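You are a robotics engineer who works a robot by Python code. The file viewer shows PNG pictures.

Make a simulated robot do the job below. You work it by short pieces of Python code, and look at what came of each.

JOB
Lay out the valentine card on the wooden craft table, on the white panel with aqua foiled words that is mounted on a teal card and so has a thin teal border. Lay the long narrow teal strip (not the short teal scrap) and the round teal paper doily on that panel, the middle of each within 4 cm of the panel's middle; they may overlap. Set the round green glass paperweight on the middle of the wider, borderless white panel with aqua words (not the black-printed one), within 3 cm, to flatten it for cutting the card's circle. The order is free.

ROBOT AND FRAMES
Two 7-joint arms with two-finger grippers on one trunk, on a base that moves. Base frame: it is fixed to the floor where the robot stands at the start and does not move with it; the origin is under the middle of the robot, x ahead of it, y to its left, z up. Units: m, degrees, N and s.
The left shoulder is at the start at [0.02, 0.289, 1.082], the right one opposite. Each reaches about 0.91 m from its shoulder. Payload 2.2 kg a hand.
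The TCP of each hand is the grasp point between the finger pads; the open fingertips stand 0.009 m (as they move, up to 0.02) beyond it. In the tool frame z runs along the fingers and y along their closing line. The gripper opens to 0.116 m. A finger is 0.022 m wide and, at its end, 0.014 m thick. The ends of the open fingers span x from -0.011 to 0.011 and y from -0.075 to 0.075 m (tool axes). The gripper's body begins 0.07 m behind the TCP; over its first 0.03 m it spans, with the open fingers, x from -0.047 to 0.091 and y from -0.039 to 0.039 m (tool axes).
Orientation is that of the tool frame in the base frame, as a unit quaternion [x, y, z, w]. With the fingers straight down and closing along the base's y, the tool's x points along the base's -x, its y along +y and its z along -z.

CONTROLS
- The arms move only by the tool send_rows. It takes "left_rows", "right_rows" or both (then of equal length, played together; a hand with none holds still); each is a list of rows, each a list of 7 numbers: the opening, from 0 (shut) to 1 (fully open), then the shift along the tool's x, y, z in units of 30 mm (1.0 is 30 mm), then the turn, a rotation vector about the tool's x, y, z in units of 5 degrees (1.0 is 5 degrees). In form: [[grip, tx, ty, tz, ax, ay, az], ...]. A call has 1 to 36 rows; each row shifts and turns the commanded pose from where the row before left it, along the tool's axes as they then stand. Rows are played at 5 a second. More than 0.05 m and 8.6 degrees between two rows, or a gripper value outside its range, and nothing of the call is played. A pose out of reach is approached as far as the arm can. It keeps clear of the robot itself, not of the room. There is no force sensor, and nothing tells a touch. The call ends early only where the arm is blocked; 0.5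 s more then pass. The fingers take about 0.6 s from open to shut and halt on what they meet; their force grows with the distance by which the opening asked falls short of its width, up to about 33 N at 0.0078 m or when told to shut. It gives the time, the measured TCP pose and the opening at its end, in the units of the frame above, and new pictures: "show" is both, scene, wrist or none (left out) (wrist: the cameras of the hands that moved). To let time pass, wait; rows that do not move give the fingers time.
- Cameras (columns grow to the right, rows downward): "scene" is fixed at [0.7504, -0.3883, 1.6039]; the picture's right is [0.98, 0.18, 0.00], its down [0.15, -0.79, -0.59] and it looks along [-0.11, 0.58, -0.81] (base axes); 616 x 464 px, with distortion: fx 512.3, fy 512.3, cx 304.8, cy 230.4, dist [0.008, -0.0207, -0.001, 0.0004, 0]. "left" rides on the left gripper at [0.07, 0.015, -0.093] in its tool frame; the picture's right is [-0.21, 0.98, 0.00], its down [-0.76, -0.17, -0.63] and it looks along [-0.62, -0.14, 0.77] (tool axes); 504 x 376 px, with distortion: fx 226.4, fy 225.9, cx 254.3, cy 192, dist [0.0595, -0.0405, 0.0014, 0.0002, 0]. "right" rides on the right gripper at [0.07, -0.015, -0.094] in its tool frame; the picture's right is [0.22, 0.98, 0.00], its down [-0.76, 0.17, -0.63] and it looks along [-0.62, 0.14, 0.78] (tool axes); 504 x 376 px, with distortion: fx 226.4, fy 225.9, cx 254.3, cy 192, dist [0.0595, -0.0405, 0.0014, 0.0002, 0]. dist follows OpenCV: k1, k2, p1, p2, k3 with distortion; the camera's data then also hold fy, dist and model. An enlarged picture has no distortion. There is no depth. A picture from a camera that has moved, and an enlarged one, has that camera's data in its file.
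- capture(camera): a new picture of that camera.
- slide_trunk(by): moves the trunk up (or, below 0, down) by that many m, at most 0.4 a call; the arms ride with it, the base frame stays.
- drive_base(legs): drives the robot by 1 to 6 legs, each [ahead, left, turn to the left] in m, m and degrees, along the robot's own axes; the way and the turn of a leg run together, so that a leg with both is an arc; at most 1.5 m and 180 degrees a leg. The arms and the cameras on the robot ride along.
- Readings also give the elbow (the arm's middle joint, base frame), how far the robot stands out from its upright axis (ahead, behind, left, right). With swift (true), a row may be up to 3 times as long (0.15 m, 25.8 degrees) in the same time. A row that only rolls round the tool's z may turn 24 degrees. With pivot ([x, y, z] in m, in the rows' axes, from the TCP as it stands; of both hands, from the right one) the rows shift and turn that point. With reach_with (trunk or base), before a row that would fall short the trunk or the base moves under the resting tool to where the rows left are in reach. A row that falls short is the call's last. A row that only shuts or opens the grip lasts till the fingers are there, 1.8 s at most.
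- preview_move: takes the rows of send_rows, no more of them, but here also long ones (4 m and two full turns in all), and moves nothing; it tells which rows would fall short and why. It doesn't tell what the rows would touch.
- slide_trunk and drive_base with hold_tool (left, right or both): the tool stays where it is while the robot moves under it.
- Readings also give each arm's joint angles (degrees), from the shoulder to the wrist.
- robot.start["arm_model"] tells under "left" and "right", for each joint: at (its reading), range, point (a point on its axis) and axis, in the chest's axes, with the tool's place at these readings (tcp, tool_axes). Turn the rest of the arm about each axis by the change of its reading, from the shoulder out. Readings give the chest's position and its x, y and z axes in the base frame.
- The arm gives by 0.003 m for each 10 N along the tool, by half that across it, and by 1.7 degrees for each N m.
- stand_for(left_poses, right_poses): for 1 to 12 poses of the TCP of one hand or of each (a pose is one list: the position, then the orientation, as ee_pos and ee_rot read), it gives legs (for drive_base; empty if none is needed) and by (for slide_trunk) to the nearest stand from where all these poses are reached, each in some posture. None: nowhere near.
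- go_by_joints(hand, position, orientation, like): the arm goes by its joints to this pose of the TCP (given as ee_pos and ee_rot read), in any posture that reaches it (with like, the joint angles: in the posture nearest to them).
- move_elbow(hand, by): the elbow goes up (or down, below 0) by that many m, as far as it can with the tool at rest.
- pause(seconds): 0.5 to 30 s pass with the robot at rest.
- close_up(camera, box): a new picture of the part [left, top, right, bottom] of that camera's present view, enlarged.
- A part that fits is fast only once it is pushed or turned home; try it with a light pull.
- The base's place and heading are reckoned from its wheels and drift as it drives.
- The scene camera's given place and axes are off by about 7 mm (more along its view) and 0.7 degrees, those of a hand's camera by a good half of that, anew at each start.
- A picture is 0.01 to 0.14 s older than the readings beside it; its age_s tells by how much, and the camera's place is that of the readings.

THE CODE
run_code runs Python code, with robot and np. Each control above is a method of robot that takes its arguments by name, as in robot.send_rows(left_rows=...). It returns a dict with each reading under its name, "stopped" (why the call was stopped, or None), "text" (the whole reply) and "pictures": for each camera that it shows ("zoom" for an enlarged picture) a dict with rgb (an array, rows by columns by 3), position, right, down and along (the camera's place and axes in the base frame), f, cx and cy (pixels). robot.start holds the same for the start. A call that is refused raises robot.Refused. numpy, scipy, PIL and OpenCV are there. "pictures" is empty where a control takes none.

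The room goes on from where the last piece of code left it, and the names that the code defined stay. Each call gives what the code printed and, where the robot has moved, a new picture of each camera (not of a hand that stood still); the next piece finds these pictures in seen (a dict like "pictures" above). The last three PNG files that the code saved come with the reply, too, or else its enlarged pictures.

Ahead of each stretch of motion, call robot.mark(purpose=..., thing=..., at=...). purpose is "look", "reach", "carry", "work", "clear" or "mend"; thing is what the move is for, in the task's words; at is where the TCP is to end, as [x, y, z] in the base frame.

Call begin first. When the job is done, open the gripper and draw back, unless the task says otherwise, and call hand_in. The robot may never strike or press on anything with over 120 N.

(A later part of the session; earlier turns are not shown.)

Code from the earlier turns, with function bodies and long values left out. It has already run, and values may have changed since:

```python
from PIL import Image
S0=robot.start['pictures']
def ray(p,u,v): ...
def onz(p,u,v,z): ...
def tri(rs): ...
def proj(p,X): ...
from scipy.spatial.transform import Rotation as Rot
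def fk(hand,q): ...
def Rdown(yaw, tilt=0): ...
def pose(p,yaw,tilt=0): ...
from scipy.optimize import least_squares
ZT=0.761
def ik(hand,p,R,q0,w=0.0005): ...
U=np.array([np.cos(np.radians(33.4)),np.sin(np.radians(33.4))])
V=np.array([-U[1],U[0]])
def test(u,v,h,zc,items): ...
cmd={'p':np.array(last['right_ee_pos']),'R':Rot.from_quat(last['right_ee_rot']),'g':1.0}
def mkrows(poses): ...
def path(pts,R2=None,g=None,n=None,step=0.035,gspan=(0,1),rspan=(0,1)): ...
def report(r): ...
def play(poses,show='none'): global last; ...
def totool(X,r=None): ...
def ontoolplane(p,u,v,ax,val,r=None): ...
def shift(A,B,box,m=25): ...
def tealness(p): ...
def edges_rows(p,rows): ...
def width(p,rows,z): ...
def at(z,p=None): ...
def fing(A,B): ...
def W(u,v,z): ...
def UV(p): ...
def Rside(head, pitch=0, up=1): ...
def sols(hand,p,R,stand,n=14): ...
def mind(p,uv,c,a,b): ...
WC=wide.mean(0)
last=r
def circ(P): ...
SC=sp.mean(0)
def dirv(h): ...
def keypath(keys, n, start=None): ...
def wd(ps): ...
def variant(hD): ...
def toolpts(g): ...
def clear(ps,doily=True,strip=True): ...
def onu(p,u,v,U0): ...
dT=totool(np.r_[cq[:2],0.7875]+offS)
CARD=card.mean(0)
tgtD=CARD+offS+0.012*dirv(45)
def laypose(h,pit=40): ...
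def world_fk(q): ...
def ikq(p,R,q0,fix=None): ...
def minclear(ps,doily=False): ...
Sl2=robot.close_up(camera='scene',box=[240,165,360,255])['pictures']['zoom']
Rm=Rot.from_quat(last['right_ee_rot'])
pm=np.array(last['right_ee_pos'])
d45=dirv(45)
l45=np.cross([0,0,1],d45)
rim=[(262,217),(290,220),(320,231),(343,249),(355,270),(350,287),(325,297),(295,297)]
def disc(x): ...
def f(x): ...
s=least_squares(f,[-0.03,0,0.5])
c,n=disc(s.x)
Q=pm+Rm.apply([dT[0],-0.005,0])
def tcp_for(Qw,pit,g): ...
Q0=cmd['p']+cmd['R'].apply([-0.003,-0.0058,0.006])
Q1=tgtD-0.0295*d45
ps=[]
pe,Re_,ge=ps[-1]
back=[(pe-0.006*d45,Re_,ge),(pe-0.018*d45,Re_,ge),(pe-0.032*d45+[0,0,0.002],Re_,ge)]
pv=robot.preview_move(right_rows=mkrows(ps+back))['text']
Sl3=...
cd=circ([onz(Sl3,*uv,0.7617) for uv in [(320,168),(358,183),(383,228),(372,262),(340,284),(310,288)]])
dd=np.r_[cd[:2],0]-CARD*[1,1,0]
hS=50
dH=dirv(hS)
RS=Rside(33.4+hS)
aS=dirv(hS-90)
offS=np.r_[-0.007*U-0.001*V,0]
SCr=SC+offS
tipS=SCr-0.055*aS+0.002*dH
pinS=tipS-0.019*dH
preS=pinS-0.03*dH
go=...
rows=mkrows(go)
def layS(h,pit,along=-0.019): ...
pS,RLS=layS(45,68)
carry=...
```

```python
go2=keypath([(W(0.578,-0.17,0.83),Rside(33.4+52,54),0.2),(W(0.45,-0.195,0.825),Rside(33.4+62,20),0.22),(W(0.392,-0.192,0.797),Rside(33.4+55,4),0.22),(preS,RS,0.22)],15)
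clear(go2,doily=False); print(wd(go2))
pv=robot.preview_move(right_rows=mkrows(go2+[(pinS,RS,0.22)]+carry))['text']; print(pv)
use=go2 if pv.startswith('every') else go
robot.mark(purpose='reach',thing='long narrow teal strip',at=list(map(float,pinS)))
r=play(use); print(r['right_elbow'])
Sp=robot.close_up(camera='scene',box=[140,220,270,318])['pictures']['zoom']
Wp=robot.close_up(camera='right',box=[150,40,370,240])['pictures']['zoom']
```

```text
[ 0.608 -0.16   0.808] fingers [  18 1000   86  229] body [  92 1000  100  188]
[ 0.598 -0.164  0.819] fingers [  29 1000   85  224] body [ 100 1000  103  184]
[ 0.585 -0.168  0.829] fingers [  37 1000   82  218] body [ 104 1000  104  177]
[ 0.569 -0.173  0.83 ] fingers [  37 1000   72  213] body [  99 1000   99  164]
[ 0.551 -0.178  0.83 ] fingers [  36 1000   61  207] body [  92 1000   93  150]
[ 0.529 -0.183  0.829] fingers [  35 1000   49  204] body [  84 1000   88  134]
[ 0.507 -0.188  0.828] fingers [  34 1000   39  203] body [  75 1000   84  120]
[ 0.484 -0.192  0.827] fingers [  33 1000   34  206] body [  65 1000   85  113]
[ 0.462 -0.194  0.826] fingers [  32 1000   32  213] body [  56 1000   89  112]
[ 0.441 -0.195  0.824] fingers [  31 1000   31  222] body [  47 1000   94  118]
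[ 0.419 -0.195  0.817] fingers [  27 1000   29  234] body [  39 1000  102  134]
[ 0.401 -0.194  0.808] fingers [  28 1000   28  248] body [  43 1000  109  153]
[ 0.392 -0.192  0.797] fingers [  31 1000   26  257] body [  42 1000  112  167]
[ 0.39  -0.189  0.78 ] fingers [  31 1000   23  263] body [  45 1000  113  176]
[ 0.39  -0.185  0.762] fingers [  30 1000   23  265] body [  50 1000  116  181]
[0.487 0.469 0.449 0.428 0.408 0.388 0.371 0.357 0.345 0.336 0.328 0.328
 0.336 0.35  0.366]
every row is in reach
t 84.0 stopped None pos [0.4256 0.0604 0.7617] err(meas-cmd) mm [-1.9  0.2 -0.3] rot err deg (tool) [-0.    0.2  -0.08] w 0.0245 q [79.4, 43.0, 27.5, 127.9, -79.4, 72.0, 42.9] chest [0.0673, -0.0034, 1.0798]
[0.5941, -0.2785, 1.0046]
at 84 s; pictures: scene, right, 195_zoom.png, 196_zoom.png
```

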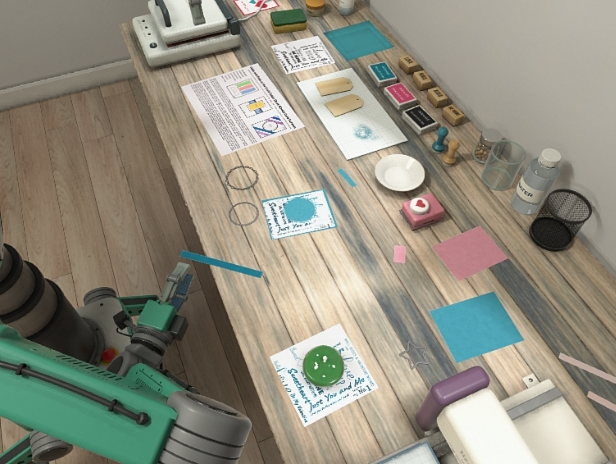

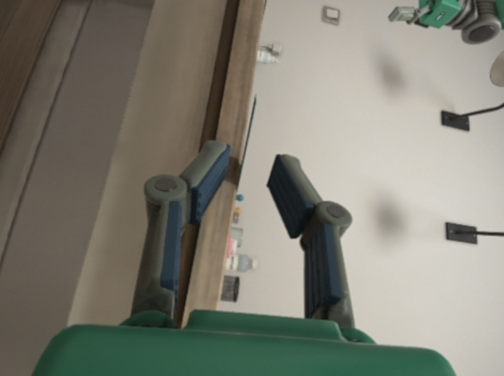

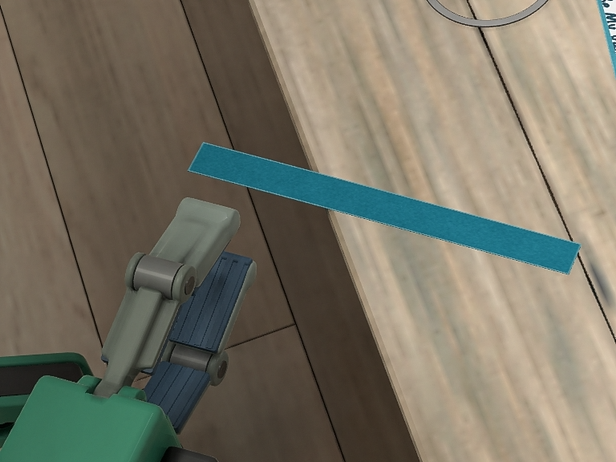

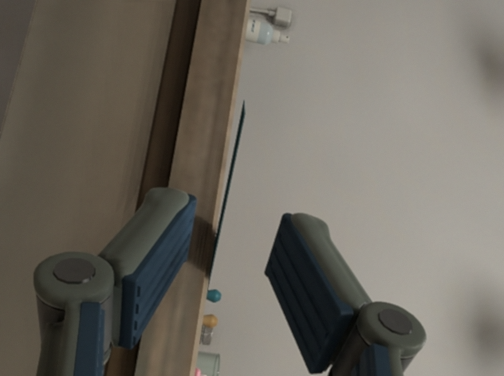

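```python
def onplane(p,u,v,X0,n):
    o,d=ray(p,u,v); return o+d*((X0-o)@n)/(d@n)
print('strip z by wrist',[onplane(Wp,*uv,SCr-0.007*dH,dH)[2] for uv in [(243.5,102),(229,185),(216,255)]],'pads',ontoolplane(Wp,196,197,0,0.011),ontoolplane(Wp,283,213,0,0.011))
cr=onz(Sp,251,258,0.7617-0.0122); print('pad right tip corner: along heading',(cr-SC)@dH,'along strip',(cr-SC)@aS,UV(cr))
ut=0.5*(onz(Sp,185,197,0.7617+0.025)+onz(Sp,240,211,0.7617+0.025)); print('upper tip',(ut-SC)@dH,(ut-SC)@aS)
```

```text
strip z by wrist [np.float64(0.7546693332434523), np.float64(0.7557713751165885), np.float64(0.756670813821554)] pads [ 0.011  -0.016   0.0196] [0.011  0.0101 0.0203]
pad right tip corner: along heading -0.03322862638423519 along strip -0.047345738882481794 [ 0.4118 -0.1784]
upper tip -0.03336372353470464 -0.05693961474368815
at 84 s; pictures: none, as the robot has not moved
```

```python
pn=cmd['p']+0.0355*dH+[0,0,-0.0012]
r=play(path([pn],n=3,g=0.17))
Sp=robot.close_up(camera='scene',box=[165,225,275,307])['pictures']['zoom']
Wp=robot.close_up(camera='right',box=[190,90,330,230])['pictures']['zoom']
```

```text
t 85.2 stopped None pos [0.4302 0.0964 0.7613] err(meas-cmd) mm [-1.4  0.9  0.5] rot err deg (tool) [0.01 0.11 0.16] w 0.0183 q [79.3, 38.8, 31.4, 125.3, -74.4, 71.0, 43.4] chest [0.0673, -0.0032, 1.0798]
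at 85 s; pictures: scene, right, 199_zoom.png, 200_zoom.png
```

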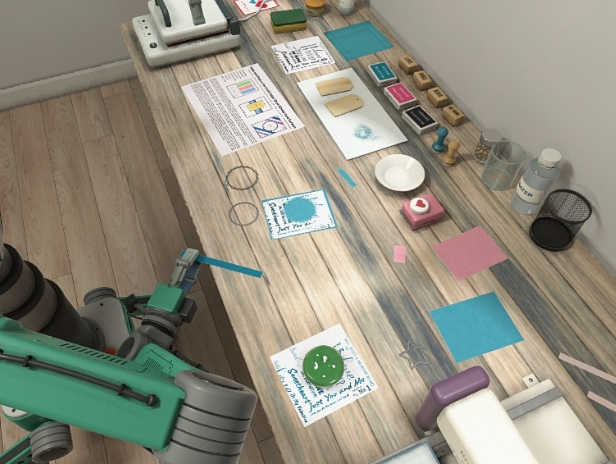

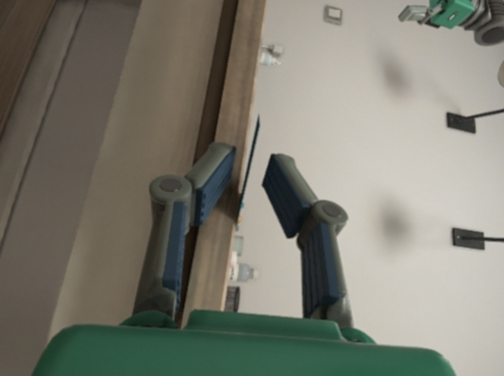

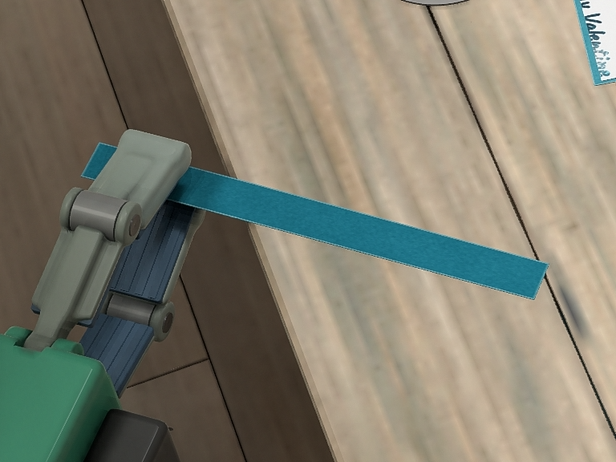

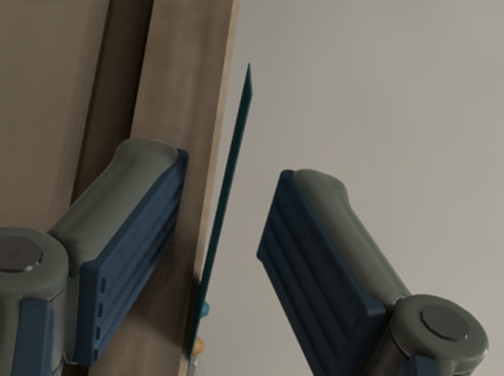

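```python
r=play([(cmd['p'],cmd['R'],g) for g in (0.11,0.06,0.0)])
Sq0=robot.close_up(camera='scene',box=[165,225,275,307])['pictures']['zoom']
robot.mark(purpose='carry',thing='long narrow teal strip',at=list(map(float,pS)))
r=play(path([cmd['p']+np.r_[0.004*U,0.028]],n=3))
Sq=robot.close_up(camera='scene',box=[160,215,275,301])['pictures']['zoom']
Wq=robot.close_up(camera='right',box=[170,90,350,300])['pictures']['zoom']
```

```text
t 86.3 stopped None pos [0.4299 0.0962 0.7616] err(meas-cmd) mm [-1.7  0.7  0.8] rot err deg (tool) [-0.09  0.28 -0.16] w 0.0014 q [79.3, 38.8, 31.4, 125.3, -74.5, 71.1, 43.1] chest [0.0673, -0.0032, 1.0798]
t 87.6 stopped None pos [0.4343 0.0983 0.7905] err(meas-cmd) mm [-0.7  0.6  1.7] rot err deg (tool) [-0.01  0.2  -0.24] w 0.0014 q [83.5, 40.4, 31.2, 129.3, -72.3, 69.4, 42.1] chest [0.0673, -0.0032, 1.0798]
at 88 s; pictures: scene, right, 203_zoom.png, 205_zoom.png, 206_zoom.png
```

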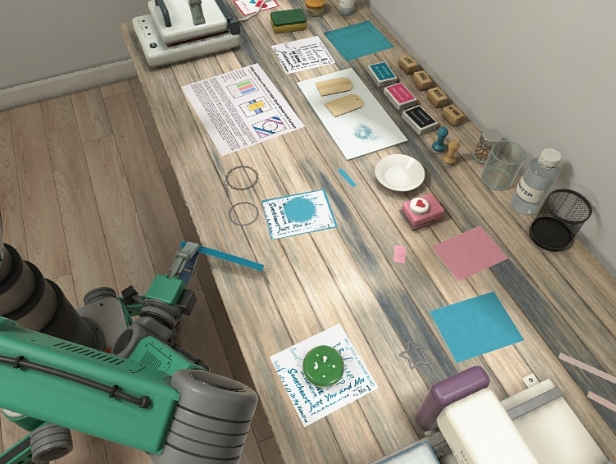

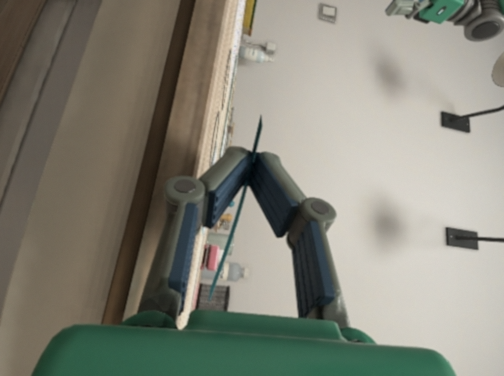

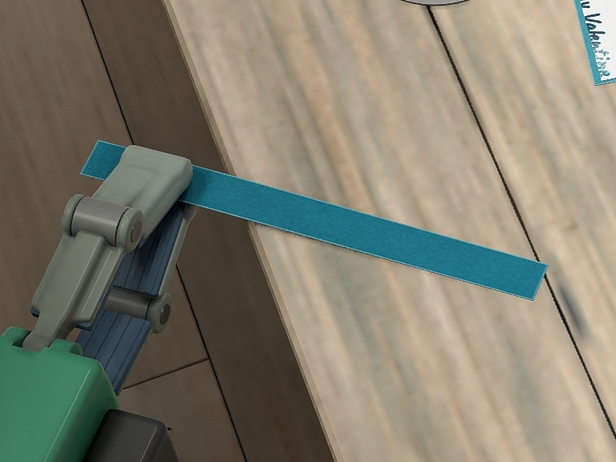

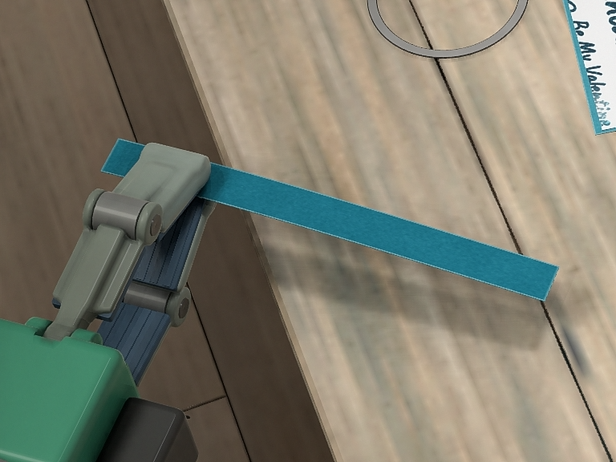

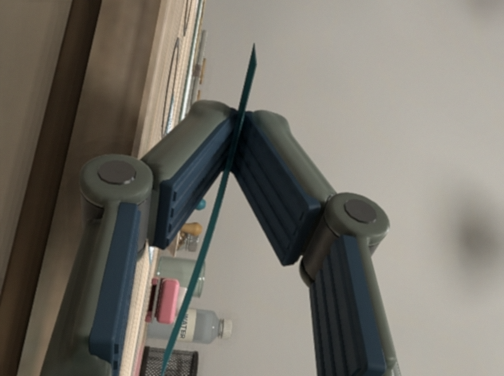

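```python
pS,RLS=layS(47,70,along=-0.018)
ps=keypath([(W(0.46,-0.122,0.828),Rside(33.4+hS,22),0),(W(0.54,-0.108,0.832),Rside(33.4+49,50),0),(pS+[0,0,0.015],RLS,0)],14)
rows=mkrows(ps); print(max(np.linalg.norm(x[4:])*5 for x in rows),max(np.linalg.norm(x[1:4])*30 for x in rows)); clear(ps,doily=False,strip=False)
pv=robot.preview_move(right_rows=mkrows(ps+[(pS,RLS,0),(pS-0.04*dirv(47),RLS,0.1)]))['text'];print(pv)
if pv.startswith('every'):
    r=play(ps)
    Sl4=robot.close_up(camera='scene',box=[230,160,370,265])['pictures']['zoom']
    Wl4=robot.close_up(camera='right',box=[130,80,370,320])['pictures']['zoom']
```

```text
6.1162876000443145 18.97246409161772
[ 0.422 -0.151  0.797] fingers [  21 1000 1000  277] body [  25 1000 1000  179]
[ 0.43  -0.144  0.806] fingers [  29 1000 1000  280] body [  28 1000 1000  178]
[ 0.439 -0.136  0.816] fingers [  38 1000 1000  283] body [  35 1000 1000  179]
[ 0.45  -0.128  0.825] fingers [  44 1000 1000  286] body [  47 1000 1000  182]
[ 0.462 -0.121  0.828] fingers [  47 1000 1000  289] body [  59 1000 1000  187]
[ 0.477 -0.115  0.83 ] fingers [  47 1000 1000  289] body [  68 1000 1000  191]
[ 0.495 -0.112  0.831] fingers [  47 1000 1000  288] body [  78 1000 1000  195]
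[ 0.514 -0.11   0.832] fingers [  47 1000 1000  287] body [  87 1000 1000  202]
[ 0.532 -0.109  0.832] fingers [  47 1000 1000  286] body [  96 1000 1000  211]
[ 0.548 -0.107  0.831] fingers [  46 1000 1000  288] body [ 102 1000 1000  221]
[ 0.562 -0.106  0.826] fingers [  40 1000 1000  288] body [ 103 1000 1000  228]
[ 0.575 -0.105  0.818] fingers [  33 1000 1000  289] body [ 101 1000 1000  234]
[ 0.587 -0.104  0.81 ] fingers [  25 1000 1000  290] body [  98 1000 1000  239]
[ 0.595 -0.104  0.803] fingers [  18 1000 1000  292] body [  94 1000 1000  243]
every row is in reach
t 91.9 stopped None pos [0.5526 0.2403 0.8043] err(meas-cmd) mm [-1.6 -0.5  1.5] rot err deg (tool) [ 0.12 -0.17 -0.08] w 0.0014 q [128.2, -11.2, 16.0, 98.7, 17.1, -11.6, 45.1] chest [0.0677, 0.0005, 1.0819]
at 92 s; pictures: scene, right, 210_zoom.png, 211_zoom.png
```

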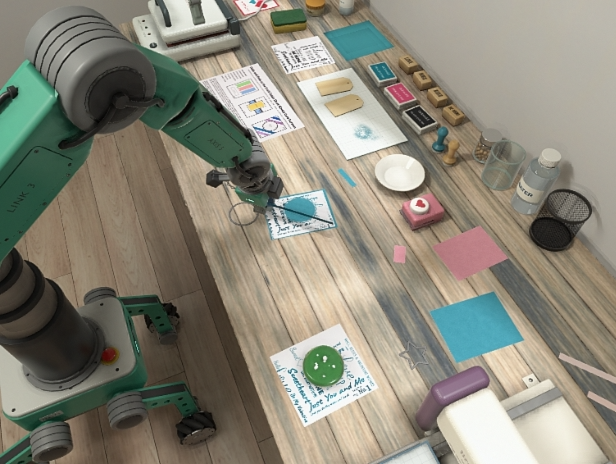

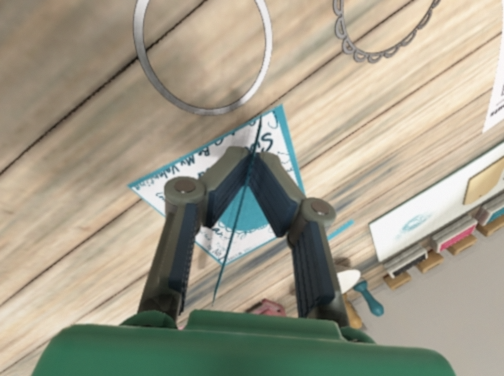

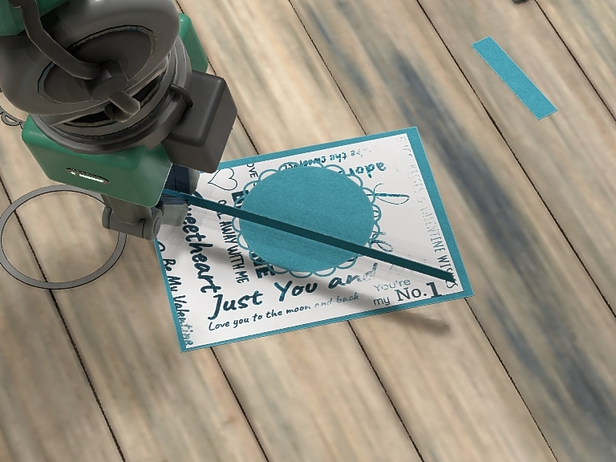

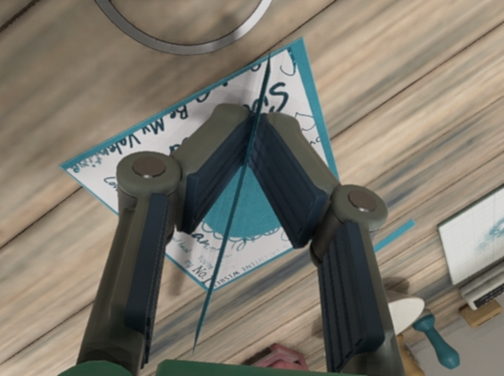

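```python
o,d=ray(Wl4,195,345); X,e=tri([ray(Sl4,456,277),(o-offS,d)]); print('free end',X,e)
Rm=Rot.from_quat(last['right_ee_rot']);pm=np.array(last['right_ee_pos'])
d47=dirv(47);a47=dirv(-43)
g_=pm+Rm.apply([0,0,0.016])-offS
for nm,x in (('grip',g_),('end',X)): print(nm,'across',(x-CARD)@d47,'along',(x-CARD)@a47,'z',x[2])
for z in (0.78,0.785,0.79):
    for uv in [(200,203),(320,241),(456,277)]:
        x=onz(Sl4,*uv,z); print(z,uv,round((x-CARD)@d47,4),round((x-CARD)@a47,4))
```

```text
free end [0.6945 0.2176 0.7961] [0.0001, 0.0001]
grip across -0.01432078298749095 along -0.0564736412696869 z 0.7892540328188569
end across -0.024017360973746703 along 0.08275528562533438 z 0.7961357501143399
0.78 (200, 203) -0.0127 -0.0464
0.78 (320, 241) -0.0144 0.0141
0.78 (456, 277) -0.0124 0.0796
0.785 (200, 203) -0.0164 -0.0447
0.785 (320, 241) -0.018 0.0155
0.785 (456, 277) -0.016 0.0806
0.79 (200, 203) -0.02 -0.043
0.79 (320, 241) -0.0217 0.0168
0.79 (456, 277) -0.0197 0.0816
at 92 s; pictures: none, as the robot has not moved
```

```python
p1=cmd['p']+0.002*d47+[0,0,-0.0135]
r=play(path([p1],n=3))
robot.mark(purpose='clear',thing='long narrow teal strip',at=list(map(float,p1-0.02*d47+[0,0,0.005])))
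r=play([(p1,RLS,0.06),(p1,RLS,0.12),(p1,RLS,0.12),(p1-0.008*d47+[0,0,0.001],RLS,0.12),(p1-0.02*d47+[0,0,0.005],RLS,0.12)])
Sl5=robot.close_up(camera='scene',box=[230,160,370,265])['pictures']['zoom']
Wl5=robot.close_up(camera='right',box=[130,80,370,320])['pictures']['zoom']
```

```text
t 93.1 stopped None pos [0.5532 0.2427 0.7904] err(meas-cmd) mm [-1.4 -0.   1.1] rot err deg (tool) [ 0.11 -0.28 -0.1 ] w 0.0014 q [126.3, -11.4, 15.9, 97.9, 17.0, -10.4, 44.8] chest [0.0677, 0.0006, 1.0819]
t 95.3 stopped None pos [0.5505 0.2224 0.7954] err(meas-cmd) mm [-0.7 -0.6  1.1] rot err deg (tool) [ 0.22 -0.29 -0.1 ] w 0.0125 q [128.1, -9.3, 16.2, 101.9, 16.5, -8.6, 43.8] chest [0.0676, 0.0002, 1.0819]
at 95 s; pictures: scene, right, 215_zoom.png, 216_zoom.png
```

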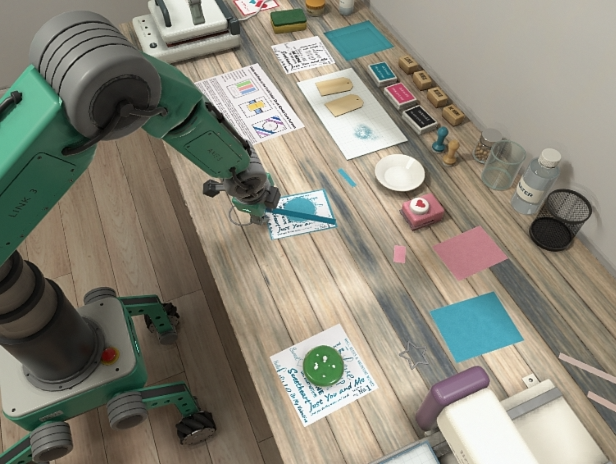

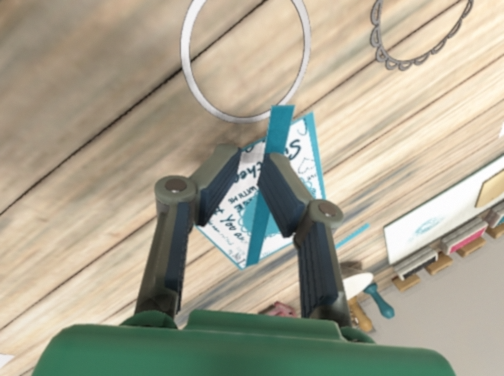

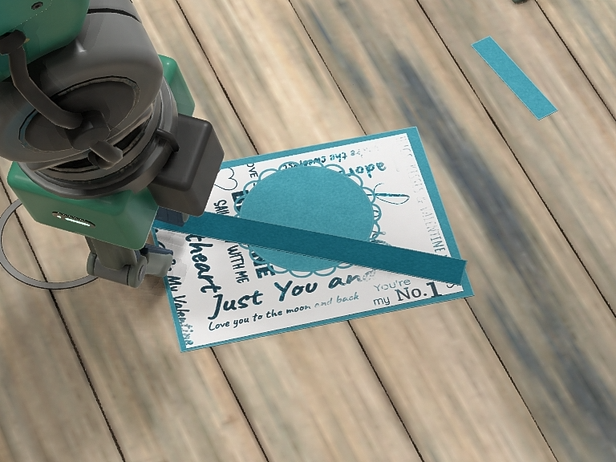

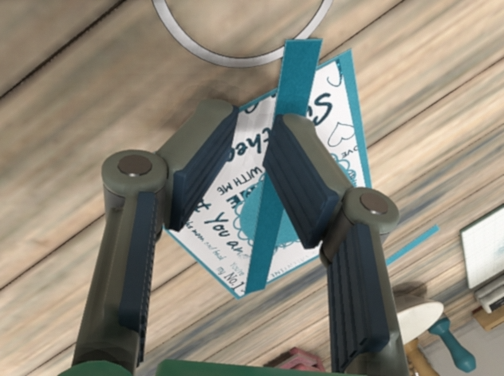

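```python
pf=W(0.54,-0.125,0.95)
ps=path([cmd['p']+[0,-0.003,0.04],pf],g=1.0,n=8,gspan=(0.25,1))
pv=robot.preview_move(right_rows=mkrows(ps))['text'];print(pv)
if pv.startswith('every'):
    robot.mark(purpose='clear',thing='long narrow teal strip',at=list(map(float,pf)))
    r=play(ps)
    F1=robot.close_up(camera='scene',box=[220,160,360,265])['pictures']['zoom']
    F2=robot.close_up(camera='scene',box=[240,300,420,440])['pictures']['zoom']
    F3=robot.close_up(camera='right',box=[170,20,400,200])['pictures']['zoom']
```

```text
every row is in reach
t 97.4 stopped None pos [0.5179 0.1943 0.9525] err(meas-cmd) mm [-1.7  1.4  2.5] rot err deg (tool) [-0.03 -0.4   0.  ] w 0.1145 q [152.8, -7.9, 18.3, 112.3, 18.4, -22.1, 47.2] chest [0.0672, 0.0001, 1.0819]
at 97 s; pictures: scene, right, 220_zoom.png, 221_zoom.png, 222_zoom.png
```

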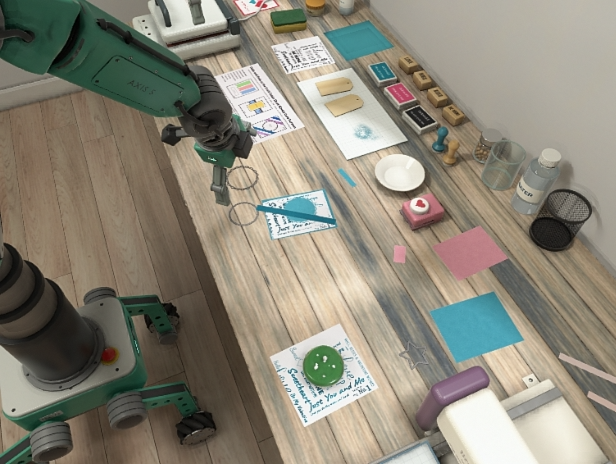

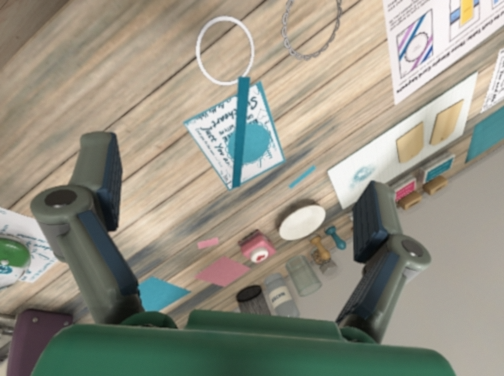

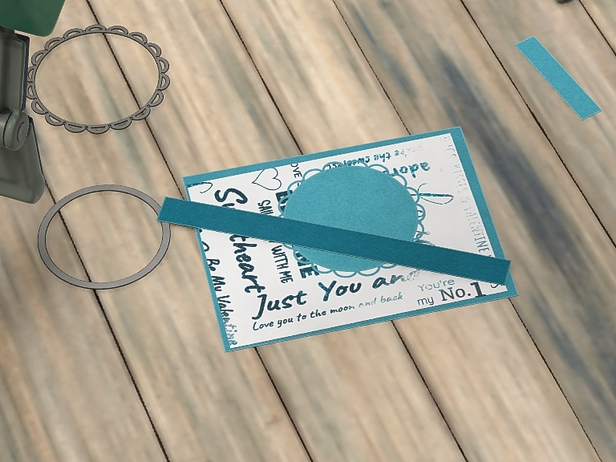

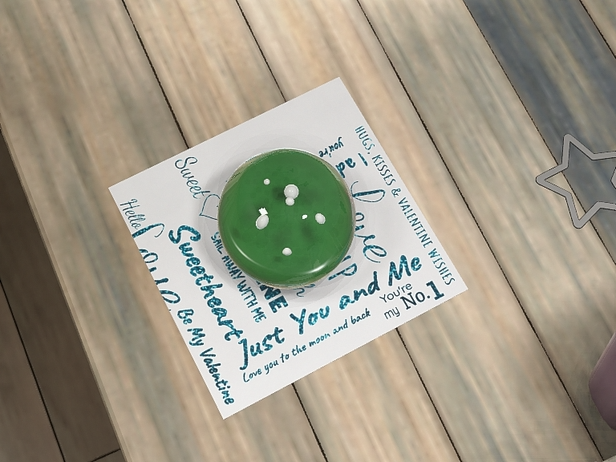

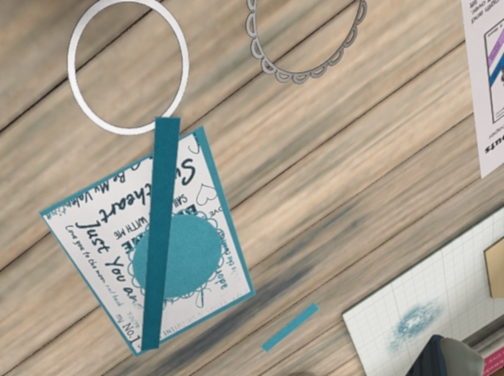

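```python
c4=np.array([onz(F1,*uv,ZT) for uv in [(183,177),(226,352),(518,295),(460,127)]]);cc=c4.mean(0); print('card moved',cc-CARD)
s4=np.array([onz(F1,*uv,0.762) for uv in [(164,197),(158,220),(507,285),(510,261)]]); print('strip off',s4.mean(0)-cc,np.linalg.norm((s4.mean(0)-cc)[:2]))
cd=circ([onz(F1,*uv,0.7617) for uv in [(285,215),(305,178),(350,165),(398,180),(418,215),(340,270),(300,256)]]); print('doily off',np.linalg.norm(cd[:2]-cc[:2]))
print('paperweight off',np.linalg.norm((onz(F2,286.5,218,0.788)-WC)[:2]))
G1=robot.close_up(camera='scene',box=[222,180,324,257])['pictures']['zoom']
G2=robot.close_up(camera='right',box=[203,55,287,118])['pictures']['zoom']
now=robot.capture(camera='scene')['pictures']['scene']
Image.fromarray(G1['rgb']).save('g1.png');Image.fromarray(G2['rgb']).save('g2.png')
Image.fromarray(np.hstack([S0['scene']['rgb'],now['rgb']])).save('cmp.png')
for nm,(p,uvs) in {'ends':(None,[((164,197),(179,118)),((158,220),(156,118)),((507,285),(141,351)),((510,261),(159,349)),((183,177),(203,127)),((226,352),(40,212)),((518,295),(136,355))])}.items():
    for a_,b_ in uvs:
        o,d=ray(F3,*b_); print(tri([ray(F1,*a_),(o-offS,d)]))
```

```text
card moved [ 0.0002 -0.0001  0.    ]
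strip off [-0.0059 -0.0051  0.001 ] 0.007823385192644755
doily off 0.010377537664340226
paperweight off 0.0003540665300756459
(array([0.5278, 0.2584, 0.7658]), [0.0006, 0.0006])
(array([0.5279, 0.2459, 0.7638]), [0.0007, 0.0007])
(array([0.6962, 0.2365, 0.765 ]), [0.0002, 0.0002])
(array([0.6957, 0.2501, 0.7665]), [0.0003, 0.0003])
(array([0.5335, 0.2734, 0.7644]), [0.0008, 0.0008])
(array([0.5761, 0.1778, 0.7623]), [0.0003, 0.0003])
(array([0.7018, 0.2332, 0.7627]), [0.0005, 0.0005])
at 97 s; pictures: g1.png, g2.png, cmp.png
```

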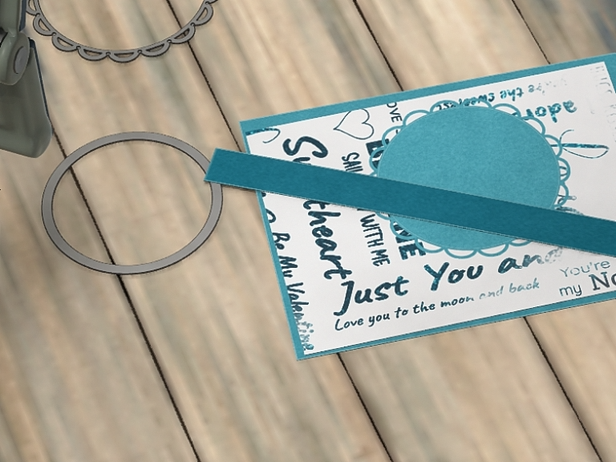

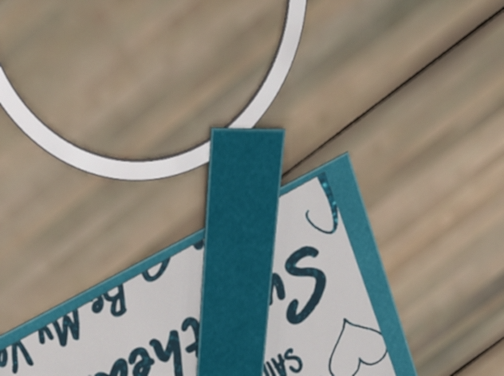

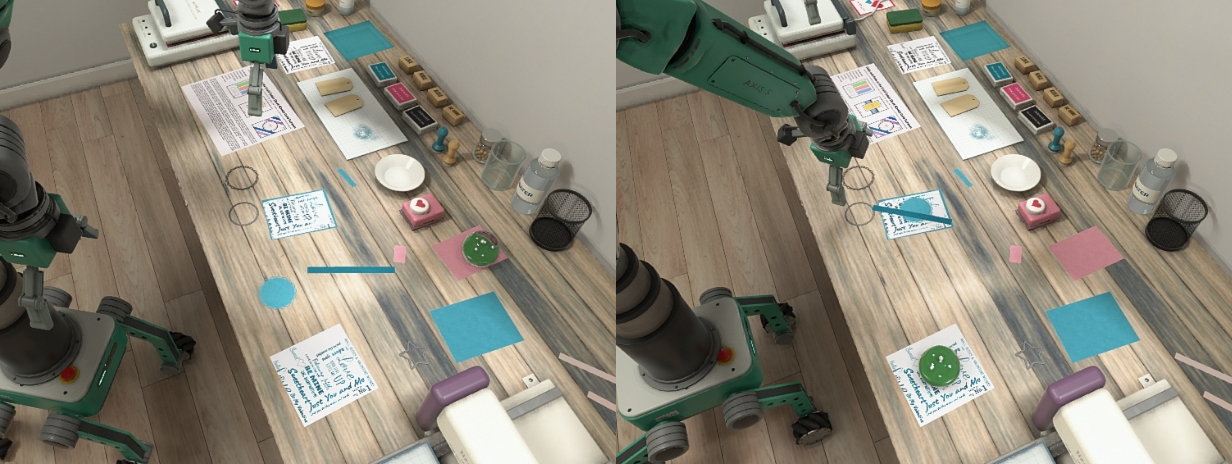

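Request:
hand_in()

```text
Handed in.
```

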